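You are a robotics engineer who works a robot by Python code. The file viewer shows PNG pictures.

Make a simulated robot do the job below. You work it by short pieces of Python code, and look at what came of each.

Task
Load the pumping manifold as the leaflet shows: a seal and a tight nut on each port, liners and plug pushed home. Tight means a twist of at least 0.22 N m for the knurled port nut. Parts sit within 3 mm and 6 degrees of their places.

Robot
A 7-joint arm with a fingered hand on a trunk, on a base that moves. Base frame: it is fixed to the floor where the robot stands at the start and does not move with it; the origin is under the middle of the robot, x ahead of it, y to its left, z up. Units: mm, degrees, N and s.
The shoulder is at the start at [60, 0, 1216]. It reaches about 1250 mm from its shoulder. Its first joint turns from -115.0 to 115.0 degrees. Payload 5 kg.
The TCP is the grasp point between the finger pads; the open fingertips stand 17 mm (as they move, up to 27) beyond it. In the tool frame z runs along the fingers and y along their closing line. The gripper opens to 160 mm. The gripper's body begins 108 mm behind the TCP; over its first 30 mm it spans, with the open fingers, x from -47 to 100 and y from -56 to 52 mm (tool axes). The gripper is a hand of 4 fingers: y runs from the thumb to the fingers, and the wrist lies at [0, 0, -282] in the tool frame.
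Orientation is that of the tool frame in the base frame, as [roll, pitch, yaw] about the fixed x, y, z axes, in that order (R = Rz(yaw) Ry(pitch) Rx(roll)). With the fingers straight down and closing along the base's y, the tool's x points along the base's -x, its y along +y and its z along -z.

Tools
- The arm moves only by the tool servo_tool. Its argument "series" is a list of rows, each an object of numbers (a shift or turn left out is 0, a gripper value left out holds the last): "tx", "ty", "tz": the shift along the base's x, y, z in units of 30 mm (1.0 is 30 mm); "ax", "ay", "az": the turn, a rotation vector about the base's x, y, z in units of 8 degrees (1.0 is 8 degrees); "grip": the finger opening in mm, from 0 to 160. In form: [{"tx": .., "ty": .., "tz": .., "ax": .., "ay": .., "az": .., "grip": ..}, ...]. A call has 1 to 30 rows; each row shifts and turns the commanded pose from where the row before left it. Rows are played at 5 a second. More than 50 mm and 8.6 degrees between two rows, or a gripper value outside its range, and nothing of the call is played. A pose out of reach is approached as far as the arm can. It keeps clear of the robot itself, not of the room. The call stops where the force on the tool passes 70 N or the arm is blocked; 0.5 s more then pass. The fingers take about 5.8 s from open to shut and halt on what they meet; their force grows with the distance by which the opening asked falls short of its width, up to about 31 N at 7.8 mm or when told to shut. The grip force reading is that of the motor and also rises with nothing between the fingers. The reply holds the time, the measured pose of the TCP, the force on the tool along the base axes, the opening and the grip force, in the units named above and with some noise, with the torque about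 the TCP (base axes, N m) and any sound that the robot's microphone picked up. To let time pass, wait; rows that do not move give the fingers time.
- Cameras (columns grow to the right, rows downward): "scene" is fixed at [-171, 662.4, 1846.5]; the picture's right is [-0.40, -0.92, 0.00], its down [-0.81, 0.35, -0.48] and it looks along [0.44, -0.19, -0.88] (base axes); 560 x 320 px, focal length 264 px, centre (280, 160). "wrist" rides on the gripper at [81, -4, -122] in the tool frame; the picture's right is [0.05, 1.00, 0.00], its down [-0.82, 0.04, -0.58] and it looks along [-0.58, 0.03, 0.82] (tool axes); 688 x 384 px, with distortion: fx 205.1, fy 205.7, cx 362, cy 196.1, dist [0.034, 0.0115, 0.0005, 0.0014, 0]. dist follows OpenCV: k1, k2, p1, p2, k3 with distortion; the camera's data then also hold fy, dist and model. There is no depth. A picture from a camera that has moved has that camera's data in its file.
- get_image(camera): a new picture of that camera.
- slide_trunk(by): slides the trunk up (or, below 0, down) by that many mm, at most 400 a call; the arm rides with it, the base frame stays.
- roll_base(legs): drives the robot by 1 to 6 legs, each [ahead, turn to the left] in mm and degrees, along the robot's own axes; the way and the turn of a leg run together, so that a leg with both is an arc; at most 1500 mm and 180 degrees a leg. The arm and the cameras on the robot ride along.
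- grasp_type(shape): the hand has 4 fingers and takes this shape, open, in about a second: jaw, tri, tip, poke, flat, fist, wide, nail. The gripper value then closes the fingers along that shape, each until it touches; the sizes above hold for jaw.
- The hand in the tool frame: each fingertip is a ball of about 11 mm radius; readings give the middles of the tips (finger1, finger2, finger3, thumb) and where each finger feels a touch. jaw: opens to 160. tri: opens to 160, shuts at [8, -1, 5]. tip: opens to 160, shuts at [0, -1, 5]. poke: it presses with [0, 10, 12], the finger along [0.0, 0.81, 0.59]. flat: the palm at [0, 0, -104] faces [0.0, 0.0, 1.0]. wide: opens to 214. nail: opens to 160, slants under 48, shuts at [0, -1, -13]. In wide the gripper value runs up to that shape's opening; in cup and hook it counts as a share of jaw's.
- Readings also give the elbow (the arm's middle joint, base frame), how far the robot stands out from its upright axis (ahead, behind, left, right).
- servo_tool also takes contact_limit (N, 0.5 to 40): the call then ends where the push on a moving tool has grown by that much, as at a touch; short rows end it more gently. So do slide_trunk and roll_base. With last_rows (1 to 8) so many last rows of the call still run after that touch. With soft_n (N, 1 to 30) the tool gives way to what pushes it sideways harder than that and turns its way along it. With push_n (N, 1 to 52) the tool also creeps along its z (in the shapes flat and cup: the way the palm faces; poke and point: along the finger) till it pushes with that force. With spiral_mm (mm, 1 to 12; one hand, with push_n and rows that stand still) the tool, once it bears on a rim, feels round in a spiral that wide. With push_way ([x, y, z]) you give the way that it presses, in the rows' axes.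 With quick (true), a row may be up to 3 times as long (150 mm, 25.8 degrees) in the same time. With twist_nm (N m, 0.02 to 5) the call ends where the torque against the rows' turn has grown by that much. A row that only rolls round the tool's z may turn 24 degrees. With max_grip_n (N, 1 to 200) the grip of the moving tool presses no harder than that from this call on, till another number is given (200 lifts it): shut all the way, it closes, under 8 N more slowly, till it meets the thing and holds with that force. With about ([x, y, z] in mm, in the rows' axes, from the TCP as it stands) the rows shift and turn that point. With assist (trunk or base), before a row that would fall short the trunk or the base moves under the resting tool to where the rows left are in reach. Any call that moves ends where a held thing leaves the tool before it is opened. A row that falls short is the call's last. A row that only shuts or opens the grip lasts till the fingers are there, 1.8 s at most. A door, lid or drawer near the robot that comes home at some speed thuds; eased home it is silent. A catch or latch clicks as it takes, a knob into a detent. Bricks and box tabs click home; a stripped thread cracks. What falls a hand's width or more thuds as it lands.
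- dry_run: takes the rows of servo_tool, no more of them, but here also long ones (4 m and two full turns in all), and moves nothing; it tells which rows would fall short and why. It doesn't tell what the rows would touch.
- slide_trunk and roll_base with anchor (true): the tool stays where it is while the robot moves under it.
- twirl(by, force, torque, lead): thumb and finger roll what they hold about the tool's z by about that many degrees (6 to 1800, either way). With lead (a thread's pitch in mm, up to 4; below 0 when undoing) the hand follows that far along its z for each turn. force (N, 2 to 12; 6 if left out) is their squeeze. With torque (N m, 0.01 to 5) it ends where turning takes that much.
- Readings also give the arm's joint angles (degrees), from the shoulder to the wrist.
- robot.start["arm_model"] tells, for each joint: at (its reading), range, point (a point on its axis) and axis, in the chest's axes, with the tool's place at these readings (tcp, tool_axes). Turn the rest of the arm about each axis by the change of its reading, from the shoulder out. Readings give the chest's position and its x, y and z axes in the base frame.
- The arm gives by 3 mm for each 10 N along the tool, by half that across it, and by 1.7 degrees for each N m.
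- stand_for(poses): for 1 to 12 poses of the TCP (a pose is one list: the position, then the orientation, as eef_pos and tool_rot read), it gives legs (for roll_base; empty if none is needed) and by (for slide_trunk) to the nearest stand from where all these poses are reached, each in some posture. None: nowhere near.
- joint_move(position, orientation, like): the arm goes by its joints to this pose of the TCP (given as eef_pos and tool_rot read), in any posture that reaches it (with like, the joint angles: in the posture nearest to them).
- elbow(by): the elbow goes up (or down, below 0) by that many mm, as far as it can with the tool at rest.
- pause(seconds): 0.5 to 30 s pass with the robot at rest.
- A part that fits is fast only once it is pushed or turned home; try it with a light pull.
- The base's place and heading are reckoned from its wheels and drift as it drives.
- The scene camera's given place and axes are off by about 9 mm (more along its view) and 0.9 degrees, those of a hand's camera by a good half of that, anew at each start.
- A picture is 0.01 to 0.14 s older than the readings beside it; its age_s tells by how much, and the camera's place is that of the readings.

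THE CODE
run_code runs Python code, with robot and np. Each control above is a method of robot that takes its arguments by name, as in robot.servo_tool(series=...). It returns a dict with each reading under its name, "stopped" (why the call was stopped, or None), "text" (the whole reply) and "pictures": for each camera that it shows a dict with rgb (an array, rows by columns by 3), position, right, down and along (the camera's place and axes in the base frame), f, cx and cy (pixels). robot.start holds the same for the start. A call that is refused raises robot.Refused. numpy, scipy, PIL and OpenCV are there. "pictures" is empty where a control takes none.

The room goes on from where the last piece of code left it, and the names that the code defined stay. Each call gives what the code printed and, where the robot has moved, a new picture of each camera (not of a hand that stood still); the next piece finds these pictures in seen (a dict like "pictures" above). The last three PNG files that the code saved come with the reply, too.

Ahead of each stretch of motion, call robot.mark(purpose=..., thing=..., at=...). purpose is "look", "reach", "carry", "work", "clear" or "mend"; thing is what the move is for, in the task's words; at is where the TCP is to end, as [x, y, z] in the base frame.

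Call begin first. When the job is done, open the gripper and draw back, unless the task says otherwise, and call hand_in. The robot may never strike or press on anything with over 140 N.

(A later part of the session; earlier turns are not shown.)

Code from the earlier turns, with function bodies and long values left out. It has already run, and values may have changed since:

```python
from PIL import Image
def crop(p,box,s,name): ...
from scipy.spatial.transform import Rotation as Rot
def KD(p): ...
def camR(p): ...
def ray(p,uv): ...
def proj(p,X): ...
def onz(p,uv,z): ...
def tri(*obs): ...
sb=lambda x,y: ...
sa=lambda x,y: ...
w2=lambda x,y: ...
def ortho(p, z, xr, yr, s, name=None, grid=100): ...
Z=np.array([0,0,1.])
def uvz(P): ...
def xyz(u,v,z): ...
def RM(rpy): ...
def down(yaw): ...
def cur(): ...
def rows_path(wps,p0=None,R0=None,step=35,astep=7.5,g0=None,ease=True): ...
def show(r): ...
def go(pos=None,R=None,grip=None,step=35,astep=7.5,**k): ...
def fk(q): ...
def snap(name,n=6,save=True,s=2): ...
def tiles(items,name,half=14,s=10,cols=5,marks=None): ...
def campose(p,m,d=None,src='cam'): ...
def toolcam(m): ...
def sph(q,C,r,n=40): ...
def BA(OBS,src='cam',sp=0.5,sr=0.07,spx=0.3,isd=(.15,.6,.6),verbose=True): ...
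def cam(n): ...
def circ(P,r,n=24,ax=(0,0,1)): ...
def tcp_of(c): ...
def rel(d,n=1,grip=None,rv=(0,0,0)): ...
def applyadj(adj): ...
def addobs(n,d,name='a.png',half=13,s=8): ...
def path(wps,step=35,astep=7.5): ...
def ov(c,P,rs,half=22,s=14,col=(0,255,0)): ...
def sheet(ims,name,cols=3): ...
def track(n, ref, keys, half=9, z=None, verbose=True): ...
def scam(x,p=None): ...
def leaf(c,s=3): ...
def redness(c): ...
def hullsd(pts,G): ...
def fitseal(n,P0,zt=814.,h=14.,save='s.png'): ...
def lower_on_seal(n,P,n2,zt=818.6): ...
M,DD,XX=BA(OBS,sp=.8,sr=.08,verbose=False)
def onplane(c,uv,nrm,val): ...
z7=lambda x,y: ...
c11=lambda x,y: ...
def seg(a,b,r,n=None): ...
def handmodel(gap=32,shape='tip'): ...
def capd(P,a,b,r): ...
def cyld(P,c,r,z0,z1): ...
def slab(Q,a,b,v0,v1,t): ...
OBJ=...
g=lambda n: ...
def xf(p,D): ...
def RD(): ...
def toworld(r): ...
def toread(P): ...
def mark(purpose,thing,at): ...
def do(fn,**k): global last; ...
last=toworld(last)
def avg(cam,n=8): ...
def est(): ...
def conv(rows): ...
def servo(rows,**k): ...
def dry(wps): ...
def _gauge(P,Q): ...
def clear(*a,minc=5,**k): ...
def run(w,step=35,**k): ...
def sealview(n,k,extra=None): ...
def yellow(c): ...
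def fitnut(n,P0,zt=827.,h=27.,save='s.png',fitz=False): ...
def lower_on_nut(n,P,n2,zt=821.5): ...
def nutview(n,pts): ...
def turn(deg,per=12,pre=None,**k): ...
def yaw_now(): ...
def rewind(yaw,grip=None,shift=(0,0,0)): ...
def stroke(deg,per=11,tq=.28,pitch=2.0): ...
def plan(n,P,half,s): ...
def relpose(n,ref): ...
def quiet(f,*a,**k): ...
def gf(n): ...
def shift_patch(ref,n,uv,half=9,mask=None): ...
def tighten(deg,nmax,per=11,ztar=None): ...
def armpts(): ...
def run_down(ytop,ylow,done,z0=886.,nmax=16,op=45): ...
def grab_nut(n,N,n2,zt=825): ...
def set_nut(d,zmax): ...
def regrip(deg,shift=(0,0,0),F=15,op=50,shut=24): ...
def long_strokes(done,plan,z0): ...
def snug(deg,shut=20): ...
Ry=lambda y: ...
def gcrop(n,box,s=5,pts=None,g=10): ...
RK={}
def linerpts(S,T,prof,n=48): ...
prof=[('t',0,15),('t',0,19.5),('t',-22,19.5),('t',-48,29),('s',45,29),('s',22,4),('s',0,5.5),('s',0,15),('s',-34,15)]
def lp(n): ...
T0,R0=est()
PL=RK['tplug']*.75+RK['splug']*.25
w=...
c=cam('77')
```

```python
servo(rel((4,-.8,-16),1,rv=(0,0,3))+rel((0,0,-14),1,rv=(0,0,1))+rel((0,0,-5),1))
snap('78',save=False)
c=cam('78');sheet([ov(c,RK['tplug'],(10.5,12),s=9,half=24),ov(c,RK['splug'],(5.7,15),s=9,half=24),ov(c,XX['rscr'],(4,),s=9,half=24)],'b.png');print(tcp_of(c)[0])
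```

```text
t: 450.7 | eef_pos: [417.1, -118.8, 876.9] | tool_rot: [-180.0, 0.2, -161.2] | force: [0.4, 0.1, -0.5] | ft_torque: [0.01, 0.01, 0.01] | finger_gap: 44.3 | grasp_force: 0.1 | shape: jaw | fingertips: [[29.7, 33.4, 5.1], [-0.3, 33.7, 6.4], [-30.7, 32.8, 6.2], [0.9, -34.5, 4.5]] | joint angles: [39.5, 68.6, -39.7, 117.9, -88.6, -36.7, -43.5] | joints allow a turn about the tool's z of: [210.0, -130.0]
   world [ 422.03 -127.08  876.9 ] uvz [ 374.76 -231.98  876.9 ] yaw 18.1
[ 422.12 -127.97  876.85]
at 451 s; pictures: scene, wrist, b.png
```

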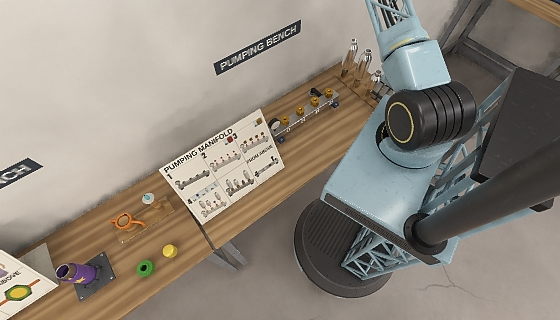

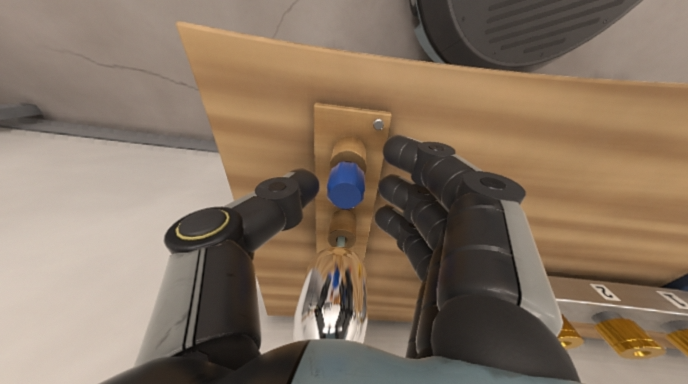

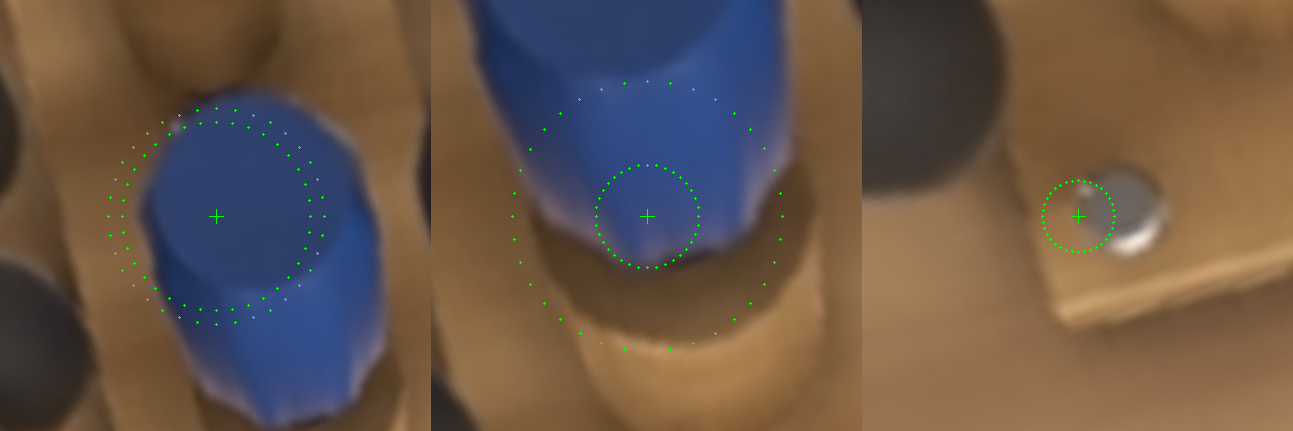

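```python
servo(rel((.5,-3.2,0),1,grip=36)+rel((0,0,0),1,grip=13),max_grip_n=14)
snap('79',save=False)
c=cam('79');sheet([ov(c,RK['tplug'],(10.5,12),s=9,half=24),ov(c,RK['splug'],(5.7,15),s=9,half=24),ov(c,XX['rscr'],(4,),s=9,half=24)],'b.png');print(tcp_of(c)[0])
```

```text
t: 452.4 | eef_pos: [418.2, -123.1, 877.6] | tool_rot: [-180.0, 0.2, -161.2] | force: [-0.2, 0.9, 0.5] | ft_torque: [0.02, 0.0, 0.03] | finger_gap: 23.3 | grasp_force: 14.1 | shape: jaw | fingertips: [[30.3, 17.6, 3.9], [0.0, 26.2, 6.7], [-30.0, 17.4, 4.5], [0.5, -20.7, 3.3]] | touch: [-, [-1.0, 17.8, 5.8], -, [1.0, -10.3, 4.1]] | joint angles: [39.9, 68.7, -39.9, 117.5, -88.9, -36.9, -43.4] | joints allow a turn about the tool's z of: [210.0, -130.0]
   world [ 423.08 -131.39  877.6 ] uvz [ 374.65 -236.41  877.6 ] yaw 18.1
[ 423.32 -130.57  877.56]
at 452 s; pictures: scene, wrist, b.png
```

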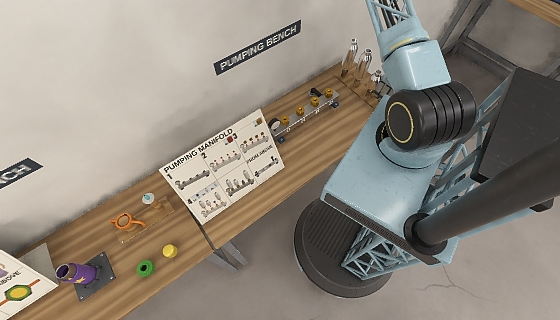

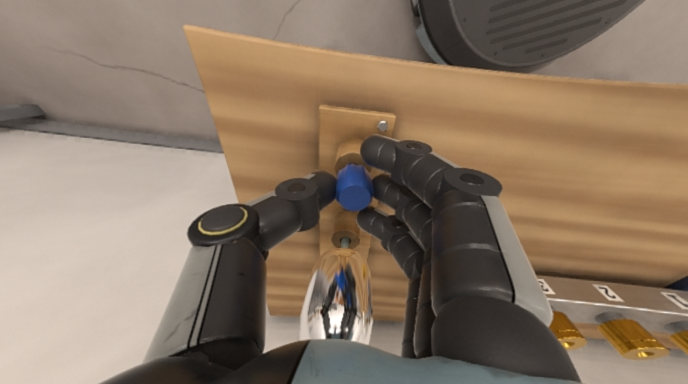

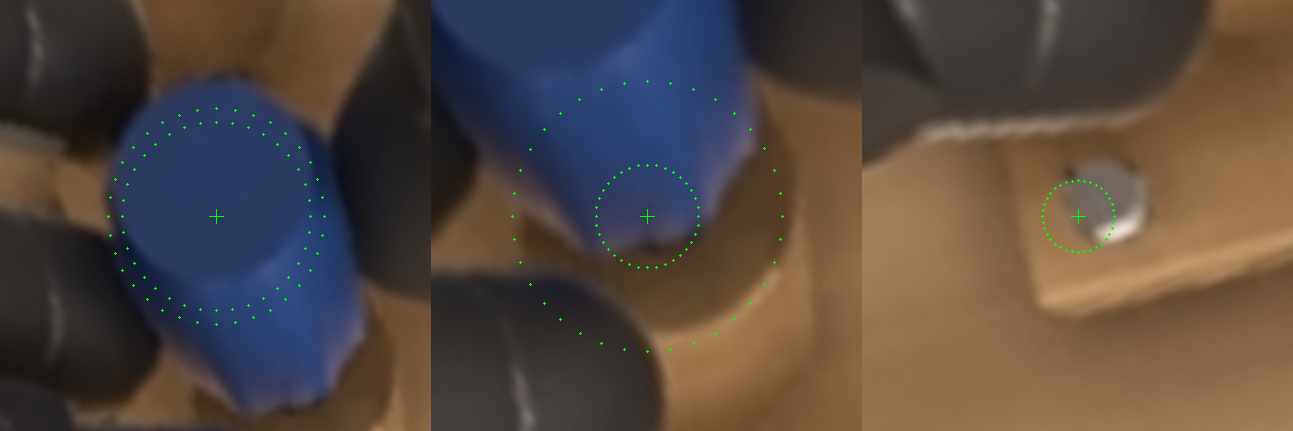

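```python
OBJ.pop('plug',None)
T0,R0=est()
tgt=XX['p3']-down(18).apply([-1,2,0]);tgt[2]=974
w=[(T0+[.3,-1.2,8],None,None,8),(T0+[.3,-1.2,48],None,None,14),(xyz(378,-205,952),None,None,25),(xyz(420,-110,980),None,None),(xyz(545,25,985),down(18),None),(tgt,down(18),None,14)]
held=seg((0,2,0),(0,2,18),13)+seg((0,2,18),(0,2,68),5)
assert clear(w,gap=24,shape='jaw',held=held,skip=('splug',)) and dry(w)
mark('carry','plug',tgt-[0,0,55])
servo(path(w))
snap('80')
Image.fromarray(gcrop('80',(310,110,400,220),9)).save('a.png')
```

```text
clearance {'L3': (22.4, 'f3', 0, 1.0), 'p3': (12.0, 'held', 5, 1.0)}
every row is in reach
t: 456.9 | eef_pos: [526.0, 202.1, 971.9] | tool_rot: [-179.9, 0.1, -161.2] | force: [-0.2, -0.4, -0.4] | ft_torque: [0.0, 0.01, 0.04] | finger_gap: 20.1 | grasp_force: 13.7 | shape: jaw | fingertips: [[29.6, 14.9, 3.8], [-0.3, 26.0, 7.3], [-29.2, 15.0, 4.7], [0.5, -20.7, 3.3]] | touch: [-, [-1.4, 17.6, 5.9], -, [0.5, -10.2, 4.4]] | joint angles: [1.6, 55.2, -40.0, 125.1, -101.1, -32.6, 0.6] | joints allow a turn about the tool's z of: [170.0, -220.0]
   world [535.07 192.39 971.9 ] uvz [566.63  47.35 971.9 ] yaw 18.1
at 457 s; pictures: scene, wrist, w_80.png, a.png
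```

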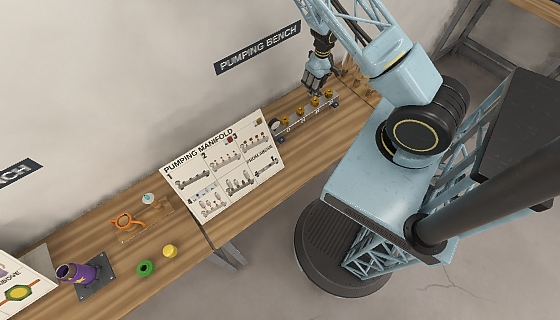

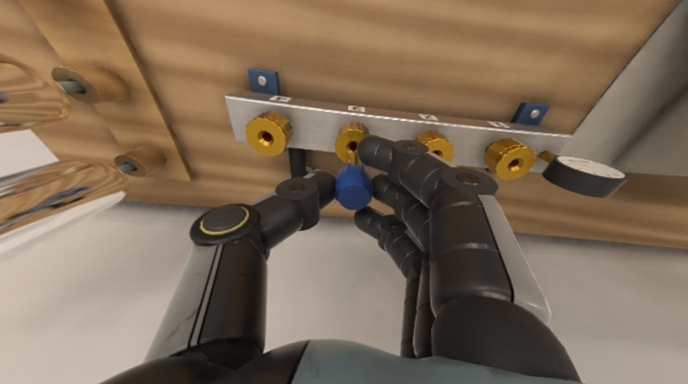

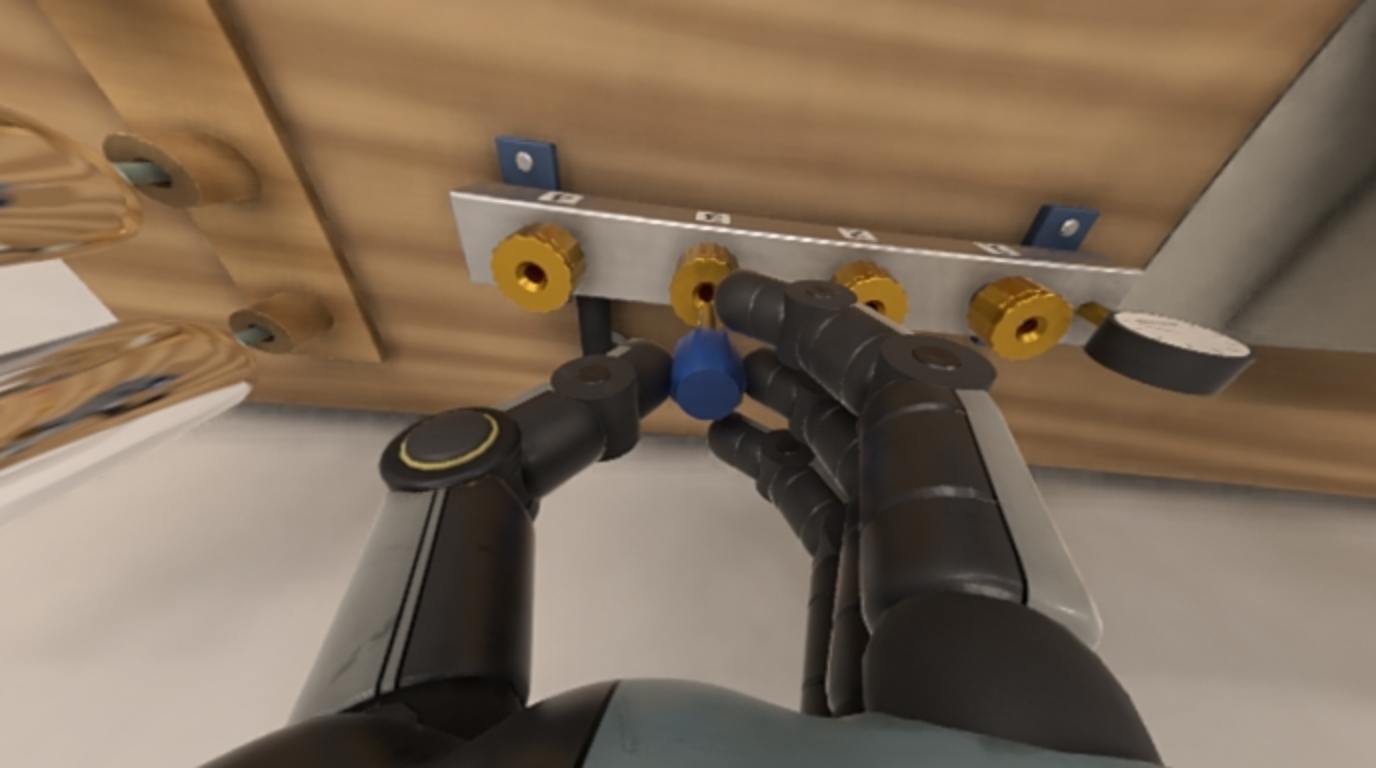

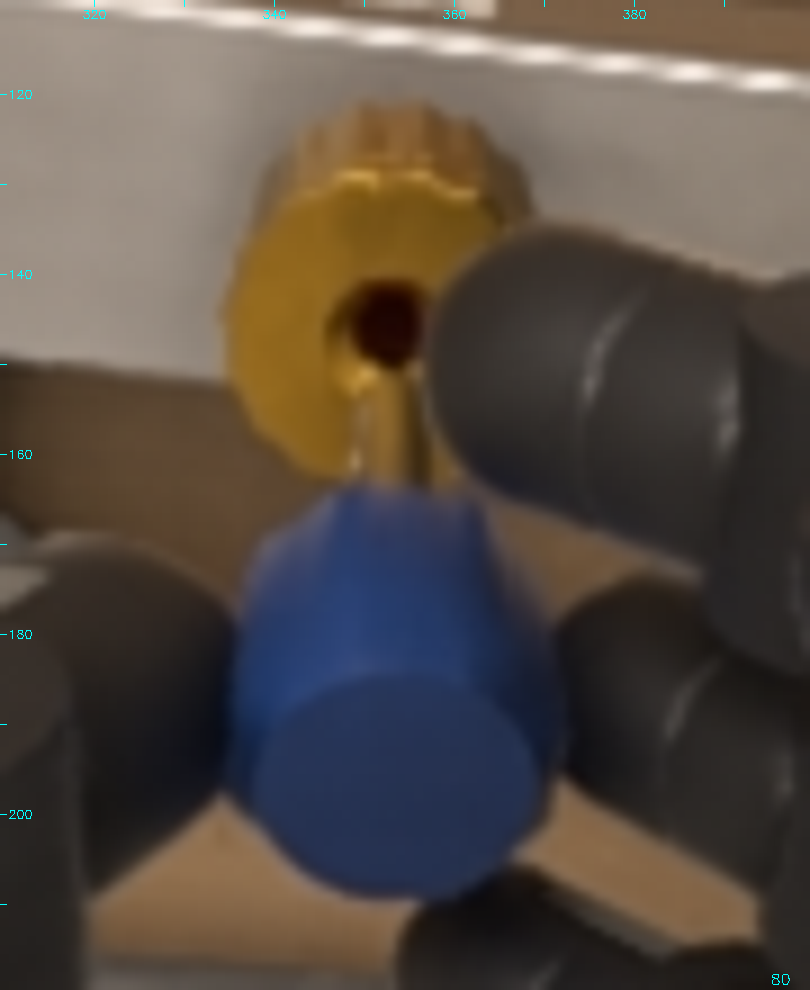

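```python
def intool(n,uv,z):
    c=cam(n);T,Rt=tcp_of(c);o,d=ray(c,np.array(uv,float));o=Rt.inv().apply(o-T);d=Rt.inv().apply(d);return o+d*(z-o[2])/d[2]
def totool(n,P):
    T,Rt=tcp_of(cam(n));return Rt.inv().apply(P-T)
def fromtool(n,p):
    T,Rt=tcp_of(cam(n));return T+Rt.apply(p)
c=cam('80');print(tcp_of(c)[0])
print('top',intool('80',(353.4,196.7),-6.5))
for z in (50,55,60,65,70): print('tip',intool('80',(353.0,154.3),z))
for z in (22,23.5,25): print('knob bottom front',intool('80',(353.5,163.3),z))
H=onz(c,np.array([352.3,147.3]),888);print(H,totool('80',H))
sheet([ov(c,XX[k]+18*Z,(7.5,19.5),s=9,half=24) for k in ('p1','p3','p4')],'b.png')
c=cam('79');S=RK['splug']+[2,-1.2,0];print('socket in tool',totool('79',S))
sheet([gcrop('79',(320,130,390,220),9),gcrop('80',(320,130,390,220),9)],'a.png',cols=2)
```

```text
[535.39 192.87 971.98]
top [-0.08  3.71 -6.5 ]
tip [ 6.74  1.52 50.  ]
tip [ 4.54  1.42 55.  ]
tip [ 2.35  1.33 60.  ]
tip [ 0.16  1.23 65.  ]
tip [-2.03  1.14 70.  ]
knob bottom front [11.55  2.64 22.  ]
knob bottom front [10.82  2.62 23.5 ]
knob bottom front [10.08  2.59 25.  ]
[535.84 193.04 888.  ] [-0.3  -0.08 83.98]
socket in tool [-0.22  1.62 35.63]
at 457 s; pictures: b.png, a.png
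```

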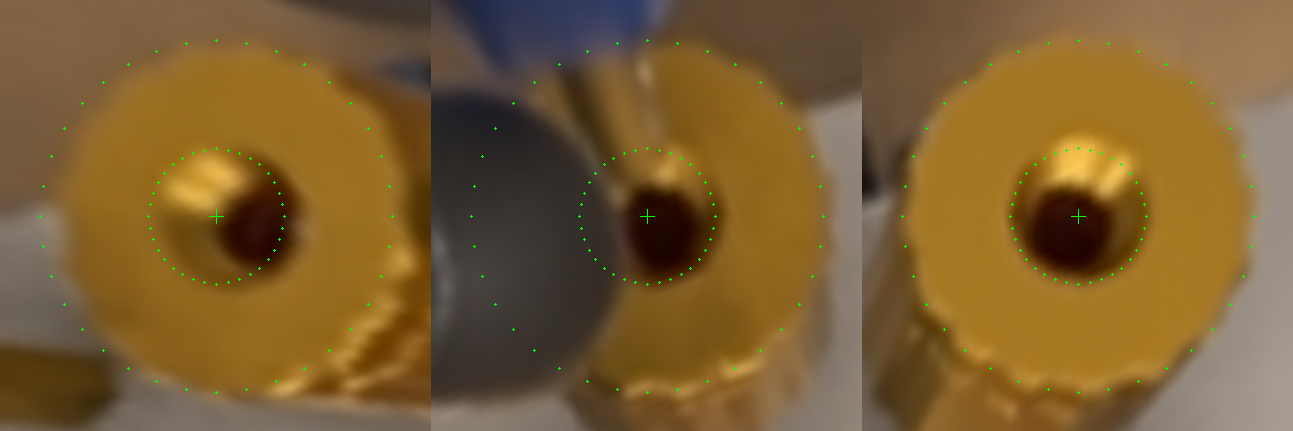

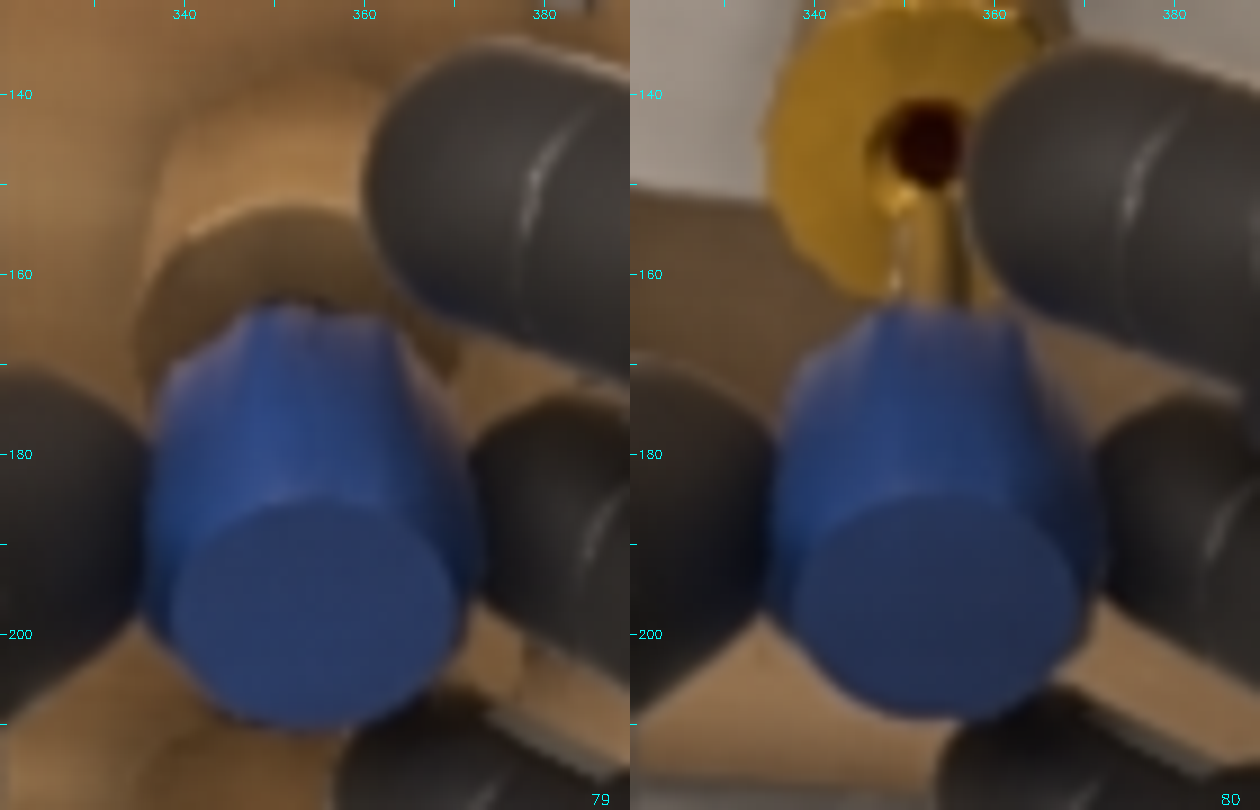

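```python
def align(n,tip,top,H,h):
    T,Rt=tcp_of(cam(n));a=Rt.apply(np.array(tip,float)-top);a/=np.linalg.norm(a)
    rv=np.cross(a,-Z);Rn=Rot.from_rotvec(rv)*Rt
    d=H+h*Z-Rn.apply(tip)-T;print('shift',d,'turn',np.degrees(rv));return d,np.degrees(rv)
H=XX['p3']+18*Z+[0,-1.1,0]
d,rv=align('80',(0,1.2,66),(-.4,3.7,-6),H,7)
servo(rel(d,2,rv=rv)+rel((0,0,-36),14),contact_limit=4)
snap('81',save=False)
Image.fromarray(gcrop('81',(310,110,400,220),9)).save('a.png')
```

```text
shift [  1.11  -2.9  -10.97] turn [ 1.89  0.4  -0.  ]
t: 460.5 | eef_pos: [526.5, 199.3, 924.2] | tool_rot: [178.4, 0.1, -161.3] | force: [1.0, 1.0, -0.2] | ft_torque: [0.0, -0.04, 0.03] | finger_gap: 19.0 | grasp_force: 13.6 | shape: jaw | fingertips: [[30.5, 15.3, 3.9], [0.0, 24.8, 7.6], [-29.2, 15.0, 4.7], [0.5, -20.7, 3.3]] | touch: [-, [-1.1, 18.9, 6.0], -, [1.2, -10.0, 3.5]] | joint angles: [5.6, 59.6, -35.9, 122.9, -95.3, -32.2, -5.2] | joints allow a turn about the tool's z of: [170.0, -220.0]
   world [535.53 189.58 924.2 ] uvz [566.35  44.52 924.2 ] yaw 18.0
at 461 s; pictures: scene, wrist, a.png
```

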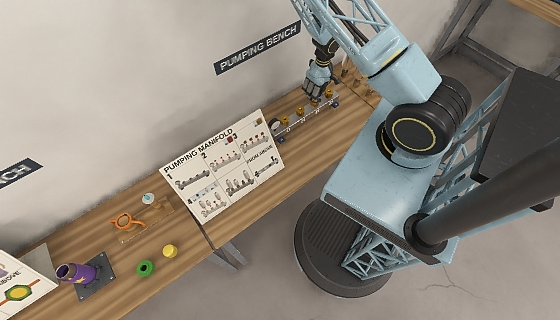

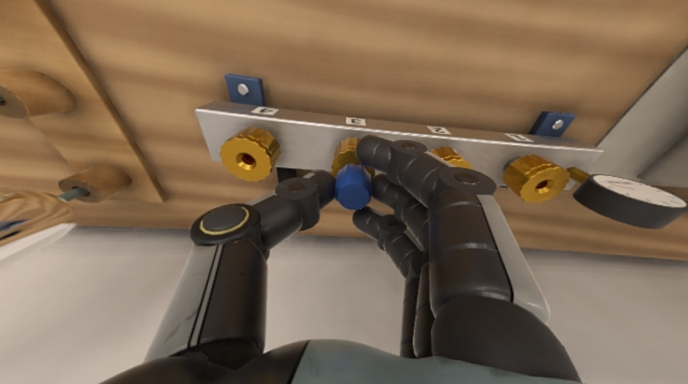

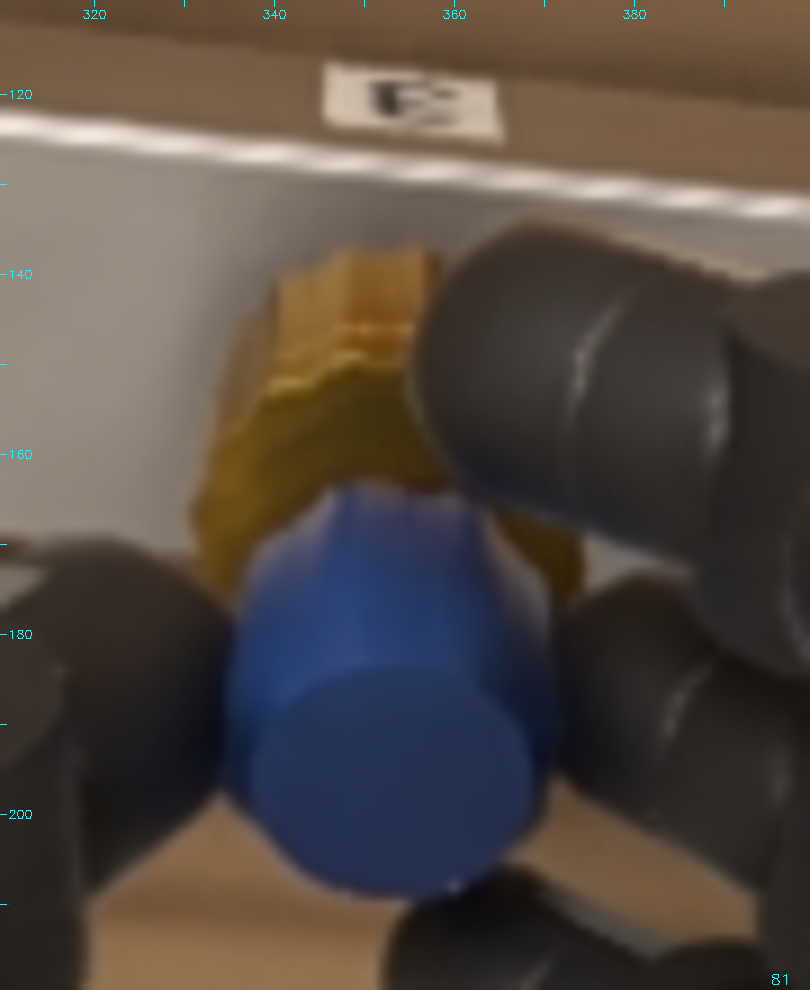

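```python
mark('work','plug',last['eef_pos']-10*Z)
r=servo(rel((0,0,-15),8),contact_limit=5)
print(r['text'])
snap('82',save=False)
Image.fromarray(gcrop('82',(310,110,400,220),9)).save('a.png')
```

```text
t: 462.4 | eef_pos: [528.2, 199.3, 916.5] | tool_rot: [178.3, 0.1, -161.3] | force: [0.0, 1.7, 2.6] | ft_torque: [0.04, -0.01, 0.01] | finger_gap: 19.2 | grasp_force: 13.7 | shape: jaw | fingertips: [[30.5, 15.3, 3.9], [0.0, 24.8, 7.6], [-29.2, 15.0, 4.7], [0.2, -19.6, 4.3]] | touch: [-, [-1.0, 17.6, 7.1], -, [0.9, -9.9, 4.1]] | joint angles: [6.0, 60.5, -35.4, 122.1, -94.6, -32.0, -5.5] | joints allow a turn about the tool's z of: [170.0, -220.0] | heard: snap | stopped in row 7: the force on the tool changed by as much as was asked; the commanded pose now lies on the row's line, as far along as the tool got
STOPPED: stopped in row 7: the force on the tool changed by as much as was asked; the commanded pose now lies on the row's line, as far along as the tool got
   world [537.23 189.56 916.5 ] uvz [567.99  44.06 916.5 ] yaw 18.0
t: 462.4
eef_pos: [528.2, 199.3, 916.5]
tool_rot: [178.3, 0.1, -161.3]
force: [0.0, 1.7, 2.6]
ft_torque: [0.04, -0.01, 0.01]
finger_gap: 19.2
grasp_force: 13.7
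shape: jaw
fingertips: [[30.5, 15.3, 3.9], [0.0, 24.8, 7.6], [-29.2, 15.0, 4.7], [0.2, -19.6, 4.3]]
touch: [-, [-1.0, 17.6, 7.1], -, [0.9, -9.9, 4.1]]
joint angles: [6.0, 60.5, -35.4, 122.1, -94.6, -32.0, -5.5]
elbow: [432.8, 411.4, 1592.0]
joints allow a turn about the tool's z of: [170.0, -220.0]
trunk travel left (down, up): [-734.0, 256.0]
robot x, y, heading: [-27.7, 195.6, 33.1]
stands out: [589.0, 310.0, 374.0, 380.0]
chest position: [-30.0, 195.6, 1378.7]
chest axes: [[0.8369, 0.5474, -0.0001], [-0.5474, 0.8369, -0.0001], [0.0, 0.0001, 1.0]]
heard: snap
stopped in row 7: the force on the tool changed by as much as was asked; the commanded pose now lies on the row's line, as far along as the tool got
at 462 s; pictures: scene, wrist, a.png
```

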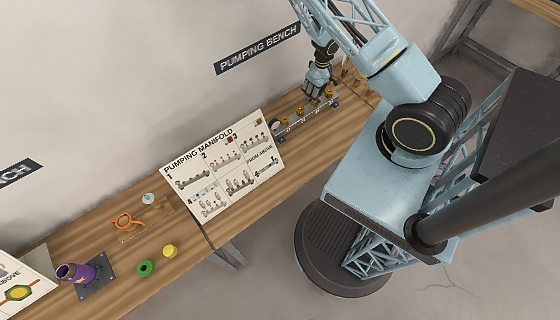

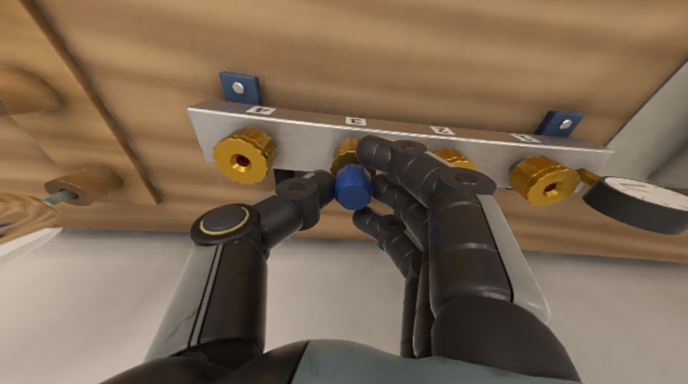

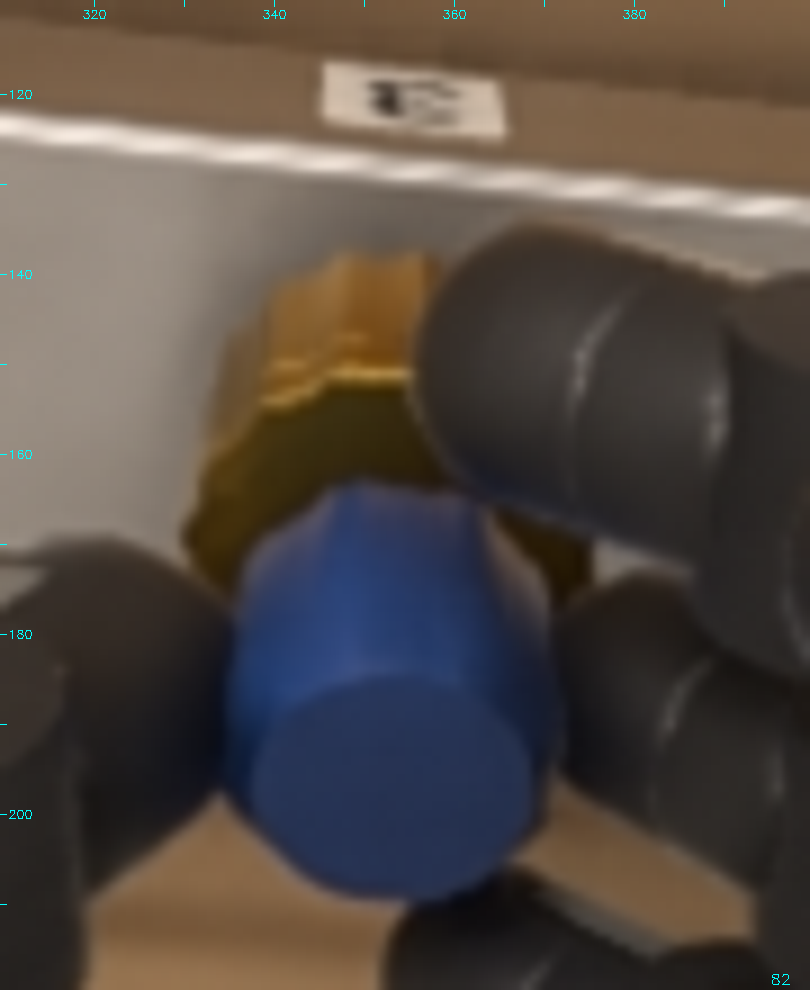

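```python
r=servo(rel((0,0,0),5),push_n=10)
r=servo(rel((0,0,4.2),3)+rel((0,0,0),2))
snap('83',save=False)
sheet([gcrop('82',(320,130,390,220),9),gcrop('83',(320,130,390,220),9)],'a.png',cols=2)
```

```text
t: 463.6 | eef_pos: [527.7, 200.4, 916.6] | tool_rot: [178.3, 0.1, -161.3] | force: [-0.3, 1.2, 8.2] | mean force: [0.23, 1.15, 6.93] | ft_torque: [0.04, 0.02, 0.01] | finger_gap: 19.3 | grasp_force: 14.0 | shape: jaw | fingertips: [[30.5, 15.3, 3.9], [0.0, 24.8, 7.6], [-29.2, 15.0, 4.7], [-0.3, -20.5, 3.7]] | touch: [-, [-0.3, 18.7, 7.4], -, [1.7, -9.9, 3.7]] | joint angles: [6.1, 60.6, -35.3, 122.1, -94.5, -32.0, -5.6] | joints allow a turn about the tool's z of: [170.0, -220.0]
   world [536.74 190.67 916.6 ] uvz [567.8   45.25 916.6 ] yaw 18.0
t: 464.7 | eef_pos: [527.7, 200.3, 916.7] | tool_rot: [178.3, 0.1, -161.3] | force: [0.5, 0.0, -1.6] | mean force: [-0.06, 0.72, -0.88] | ft_torque: [0.04, 0.01, 0.03] | finger_gap: 19.0 | grasp_force: 14.0 | shape: jaw | fingertips: [[30.5, 15.3, 3.9], [0.0, 24.8, 7.6], [-29.2, 15.0, 4.7], [-0.2, -18.9, 3.8]] | touch: [-, [-1.4, 17.3, 6.9], -, [0.2, -10.3, 4.3]] | joint angles: [5.9, 60.5, -35.4, 122.2, -94.6, -32.0, -5.4] | joints allow a turn about the tool's z of: [170.0, -220.0]
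   world [536.74 190.57 916.7 ] uvz [567.78  45.16 916.7 ] yaw 18.0
at 465 s; pictures: scene, wrist, a.png
```

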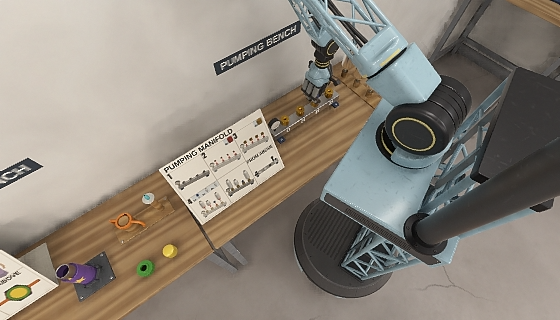

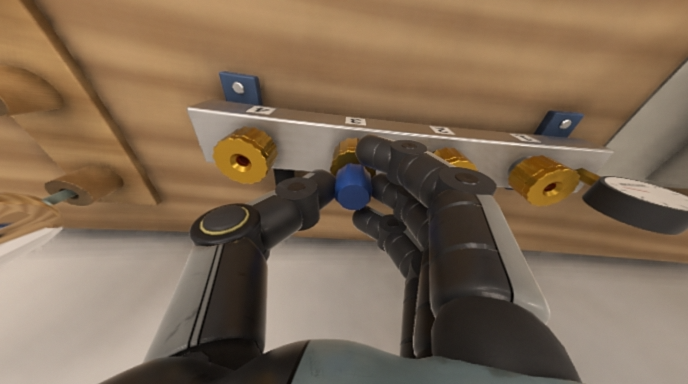

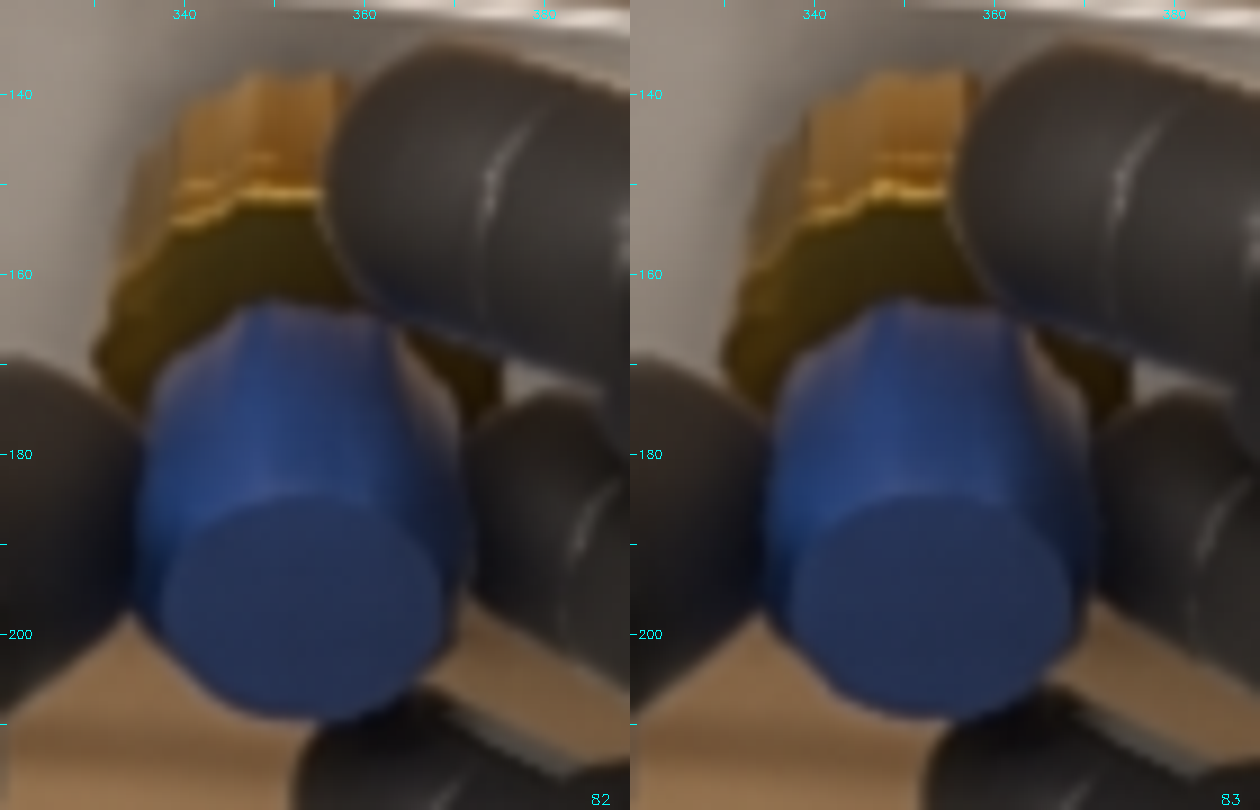

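```python
r=servo(rel((0,0,1.2),1)+rel((0,0,0),3))
```

```text
t: 465.6 | eef_pos: [527.6, 200.0, 916.8] | tool_rot: [178.3, 0.1, -161.3] | force: [0.6, 3.4, -2.5] | mean force: [0.3, 2.43, -2.53] | ft_torque: [0.01, -0.02, 0.01] | finger_gap: 19.0 | grasp_force: 13.6 | shape: jaw | fingertips: [[30.5, 15.3, 3.9], [0.0, 24.8, 7.6], [-29.2, 15.0, 4.7], [-0.2, -18.9, 3.8]] | touch: [-, [-0.4, 16.7, 6.7], -, [1.6, -8.9, 4.4]] | joint angles: [6.0, 60.4, -35.4, 122.2, -94.6, -32.0, -5.5] | joints allow a turn about the tool's z of: [170.0, -220.0]
   world [536.64 190.27 916.8 ] uvz [567.6   44.89 916.8 ] yaw 18.0
at 466 s; pictures: scene, wrist
```

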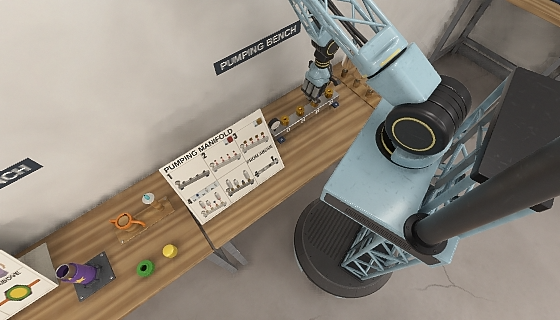

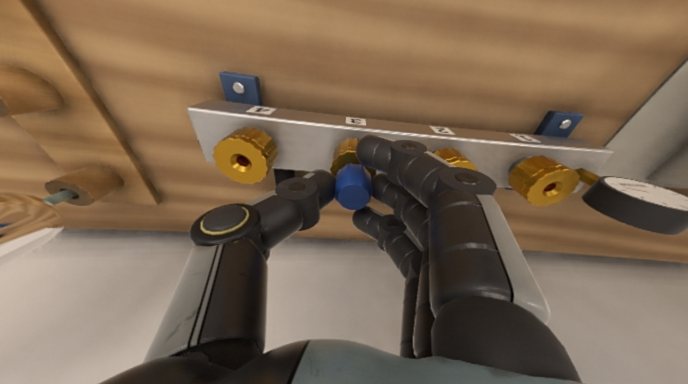

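```python
OBJ['plug']=(XX['p3'],13,888,924)
c=cam('77');off=np.array([1.5,-3.6,0])
prof=[('t',0,12),('t',0,15.3),('t',-20,15.3),('t',-42,27),('s',45,27),('s',20,4),('s',0,5.7),('s',0,15),('s',-34,15)]
Image.fromarray(gcrop('77',(295,190,395,350),7,proj(c,linerpts(RK['sL3']+off,RK['tL3']+off,prof)))).save('a.png')
T0,R0=est()
G=(RK['sL3']+RK['tL3'])/2+[1.5,-3.5,0]
w=[(T0+[0,0,30],down(17),52,15),(xyz(490,-70,990),down(15),62),(xyz(452,-190,1002),down(14),70),(G*[1,1,0]+[0,0,992],down(14),72,22)]
print(clear(w,gap=72,shape='jaw',skip=('plug',)));print(dry(w));print(len(path(w)))
print(clear([(G*[1,1,0]+[0,0,908],down(14))],gap=72,shape='jaw',start=(G*[1,1,0]+[0,0,992],down(14))))
print(clear([(G*[1,1,0]+[0,0,908],down(14))],gap=26,shape='jaw',start=(G*[1,1,0]+[0,0,960],down(14)),skip=('L3','L3n')))
```

```text
clearance {'p3': (21.5, 'f2', 0, 0.0), 'p4': (15.1, 'thumb', 0, 0.0), 'L3n': (13.5, 'thumb', 3, 0.33)}
True
every row is in reach
True
14
clearance {'L3n': (16.5, 'f2', 0, 0.53), 'L3': (3.4, 'f2', 0, 1.0)}
False
clearance {'L2': (21.1, 'f3', 0, 1.0)}
True
at 466 s; pictures: scene, wrist, a.png
```

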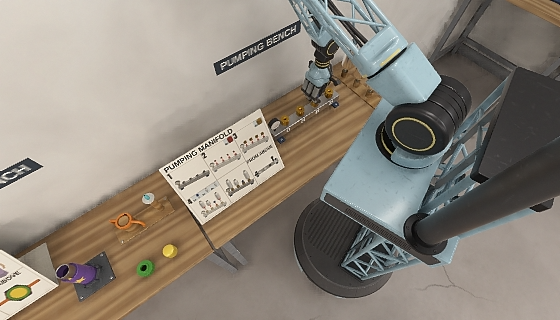

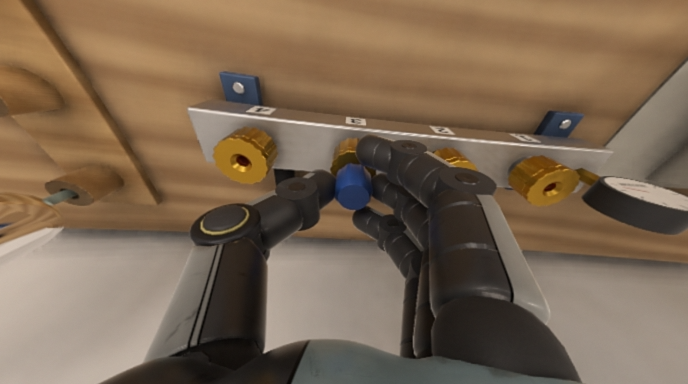

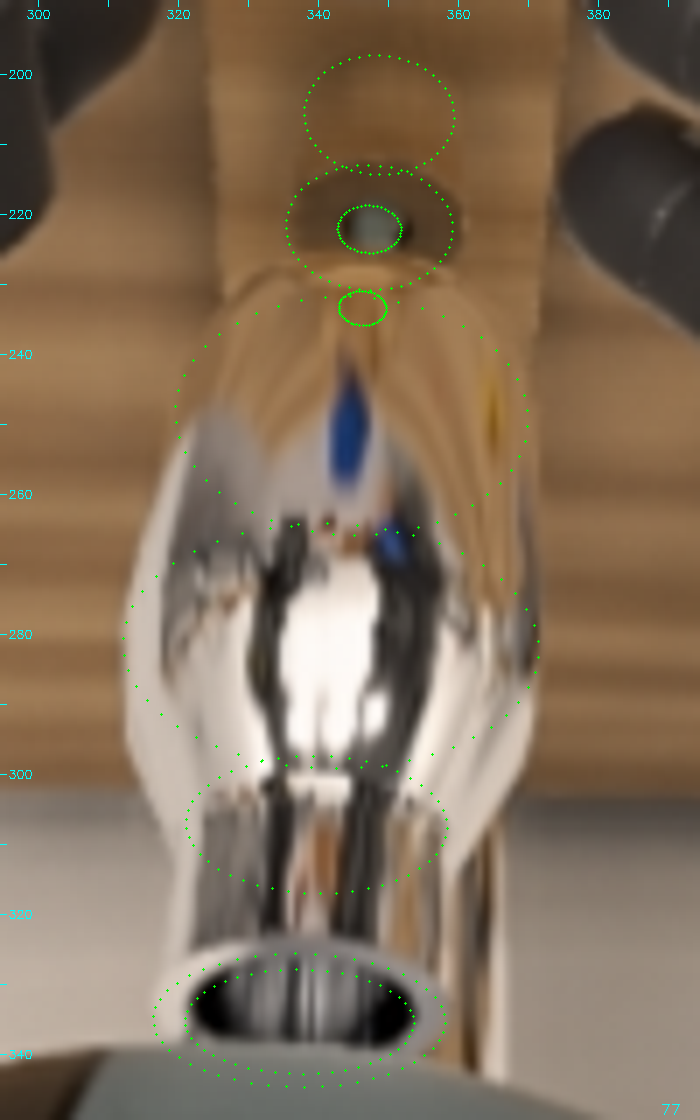

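```python
mark('clear','plug',T0+[0,0,30])
servo(rel((0,0,0),1,grip=42))
assert last['finger_gap']>36
w=[(T0+[0,0,30],down(17),48,15),(xyz(490,-70,992),down(15),64),(xyz(452,-190,1005),down(14),76),(G*[1,1,0]+[0,0,994],down(14),76,22)]
mark('reach','short liner',G*[1,1,0]+[0,0,908])
servo(path(w))
snap('84')
c=cam('84');sheet([ov(c,RK['tL3'],(12,15.3),s=9,half=24),ov(c,RK['splug'],(5.7,15),s=9,half=24),ov(c,RK['sL2'],(5.7,15),s=9,half=24)],'b.png');print(tcp_of(c)[0])
```

```text
t: 467.0 | eef_pos: [526.9, 199.2, 919.5] | tool_rot: [178.4, 0.1, -161.3] | force: [0.7, 0.3, 0.1] | mean force: [0.16, 0.92, -0.61] | ft_torque: [0.0, -0.01, 0.02] | finger_gap: 42.5 | grasp_force: 0.0 | shape: jaw | fingertips: [[30.1, 31.4, 5.7], [0.1, 34.4, 6.3], [-30.3, 30.9, 6.3], [0.6, -33.1, 4.2]] | joint angles: [6.0, 60.3, -35.5, 122.3, -94.7, -32.1, -5.5] | joints allow a turn about the tool's z of: [170.0, -220.0]
   world [535.93 189.48 919.5 ] uvz [566.71  44.31 919.5 ] yaw 18.0
t: 470.3 | eef_pos: [504.0, -99.3, 994.3] | tool_rot: [179.6, 0.0, -165.0] | force: [-0.4, -0.3, 0.6] | ft_torque: [-0.02, 0.0, -0.02] | finger_gap: 75.0 | grasp_force: 0.1 | shape: jaw | fingertips: [[30.1, 48.7, 5.9], [0.1, 48.0, 6.4], [-30.5, 47.6, 5.5], [-0.4, -50.0, 3.8]] | joint angles: [29.4, 60.2, -48.5, 114.5, -108.4, -43.6, -16.1] | joints allow a turn about the tool's z of: [190.0, -200.0]
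   world [ 509.18 -108.7   994.3 ] uvz [ 463.69 -236.78  994.3 ] yaw 14.3
[ 508.76 -108.89  993.67]
at 470 s; pictures: scene, wrist, w_84.png, b.png
```

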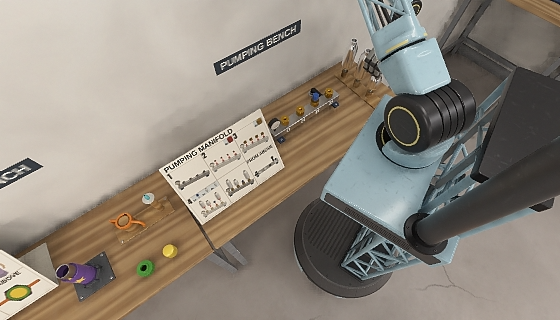

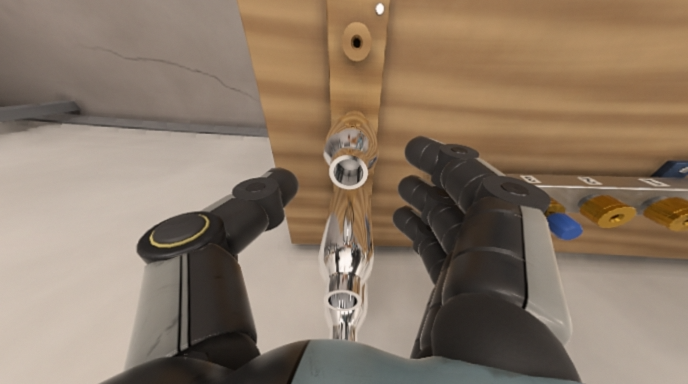

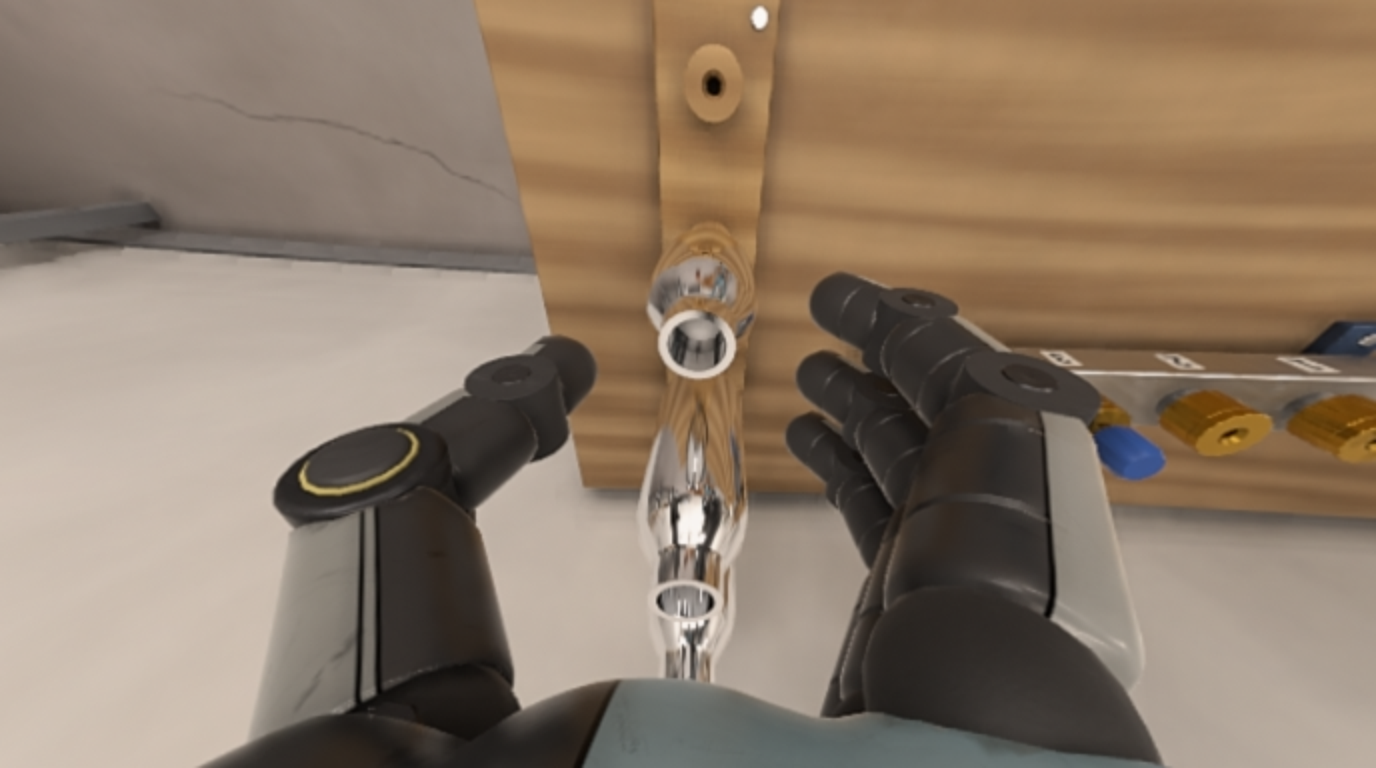

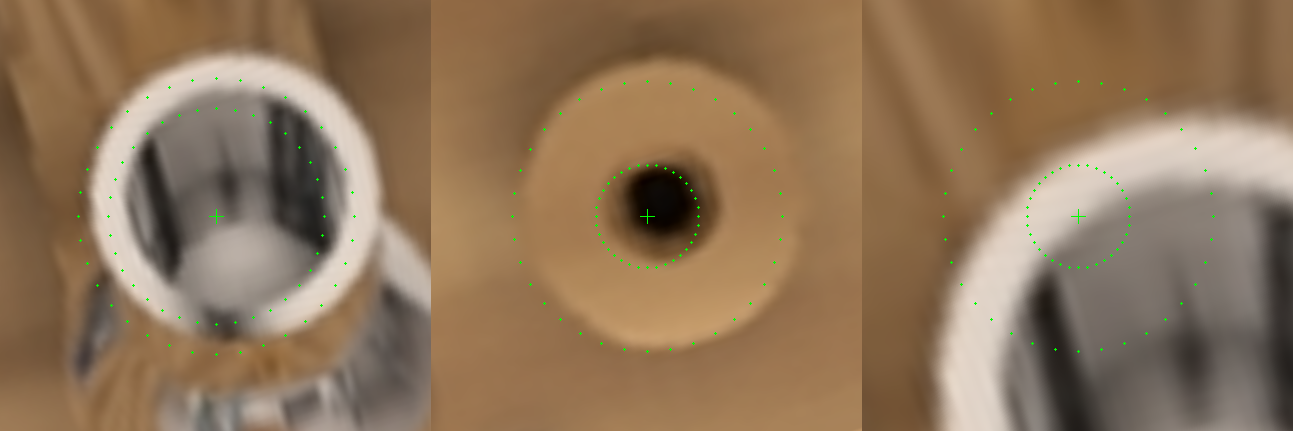

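```python
servo(rel((.8,-1.3,-30),1)+rel((0,0,-28),1)+rel((0,0,-20),1)+rel((0,0,-8),1))
snap('85')
c=cam('85');sheet([ov(c,RK['tL3'],(12,16),s=9,half=24),ov(c,RK['splug'],(5.7,15),s=9,half=24),ov(c,RK['sL3'],(5.7,15),s=9,half=24)],'b.png');print(tcp_of(c)[0])
```

```text
t: 471.7 | eef_pos: [504.1, -102.3, 904.4] | tool_rot: [179.7, 0.0, -165.0] | force: [0.6, -0.1, -0.7] | ft_torque: [0.01, 0.01, -0.03] | finger_gap: 75.0 | grasp_force: 0.2 | shape: jaw | fingertips: [[30.1, 48.7, 5.9], [0.1, 48.0, 6.4], [-30.5, 47.6, 5.5], [-0.4, -50.0, 3.8]] | joint angles: [33.5, 67.5, -42.1, 111.0, -100.3, -39.3, -21.3] | joints allow a turn about the tool's z of: [190.0, -190.0]
   world [ 509.24 -111.7   904.4 ] uvz [ 462.97 -239.7   904.4 ] yaw 14.3
[ 509.41 -111.41  905.75]
at 472 s; pictures: scene, wrist, w_85.png, b.png
```

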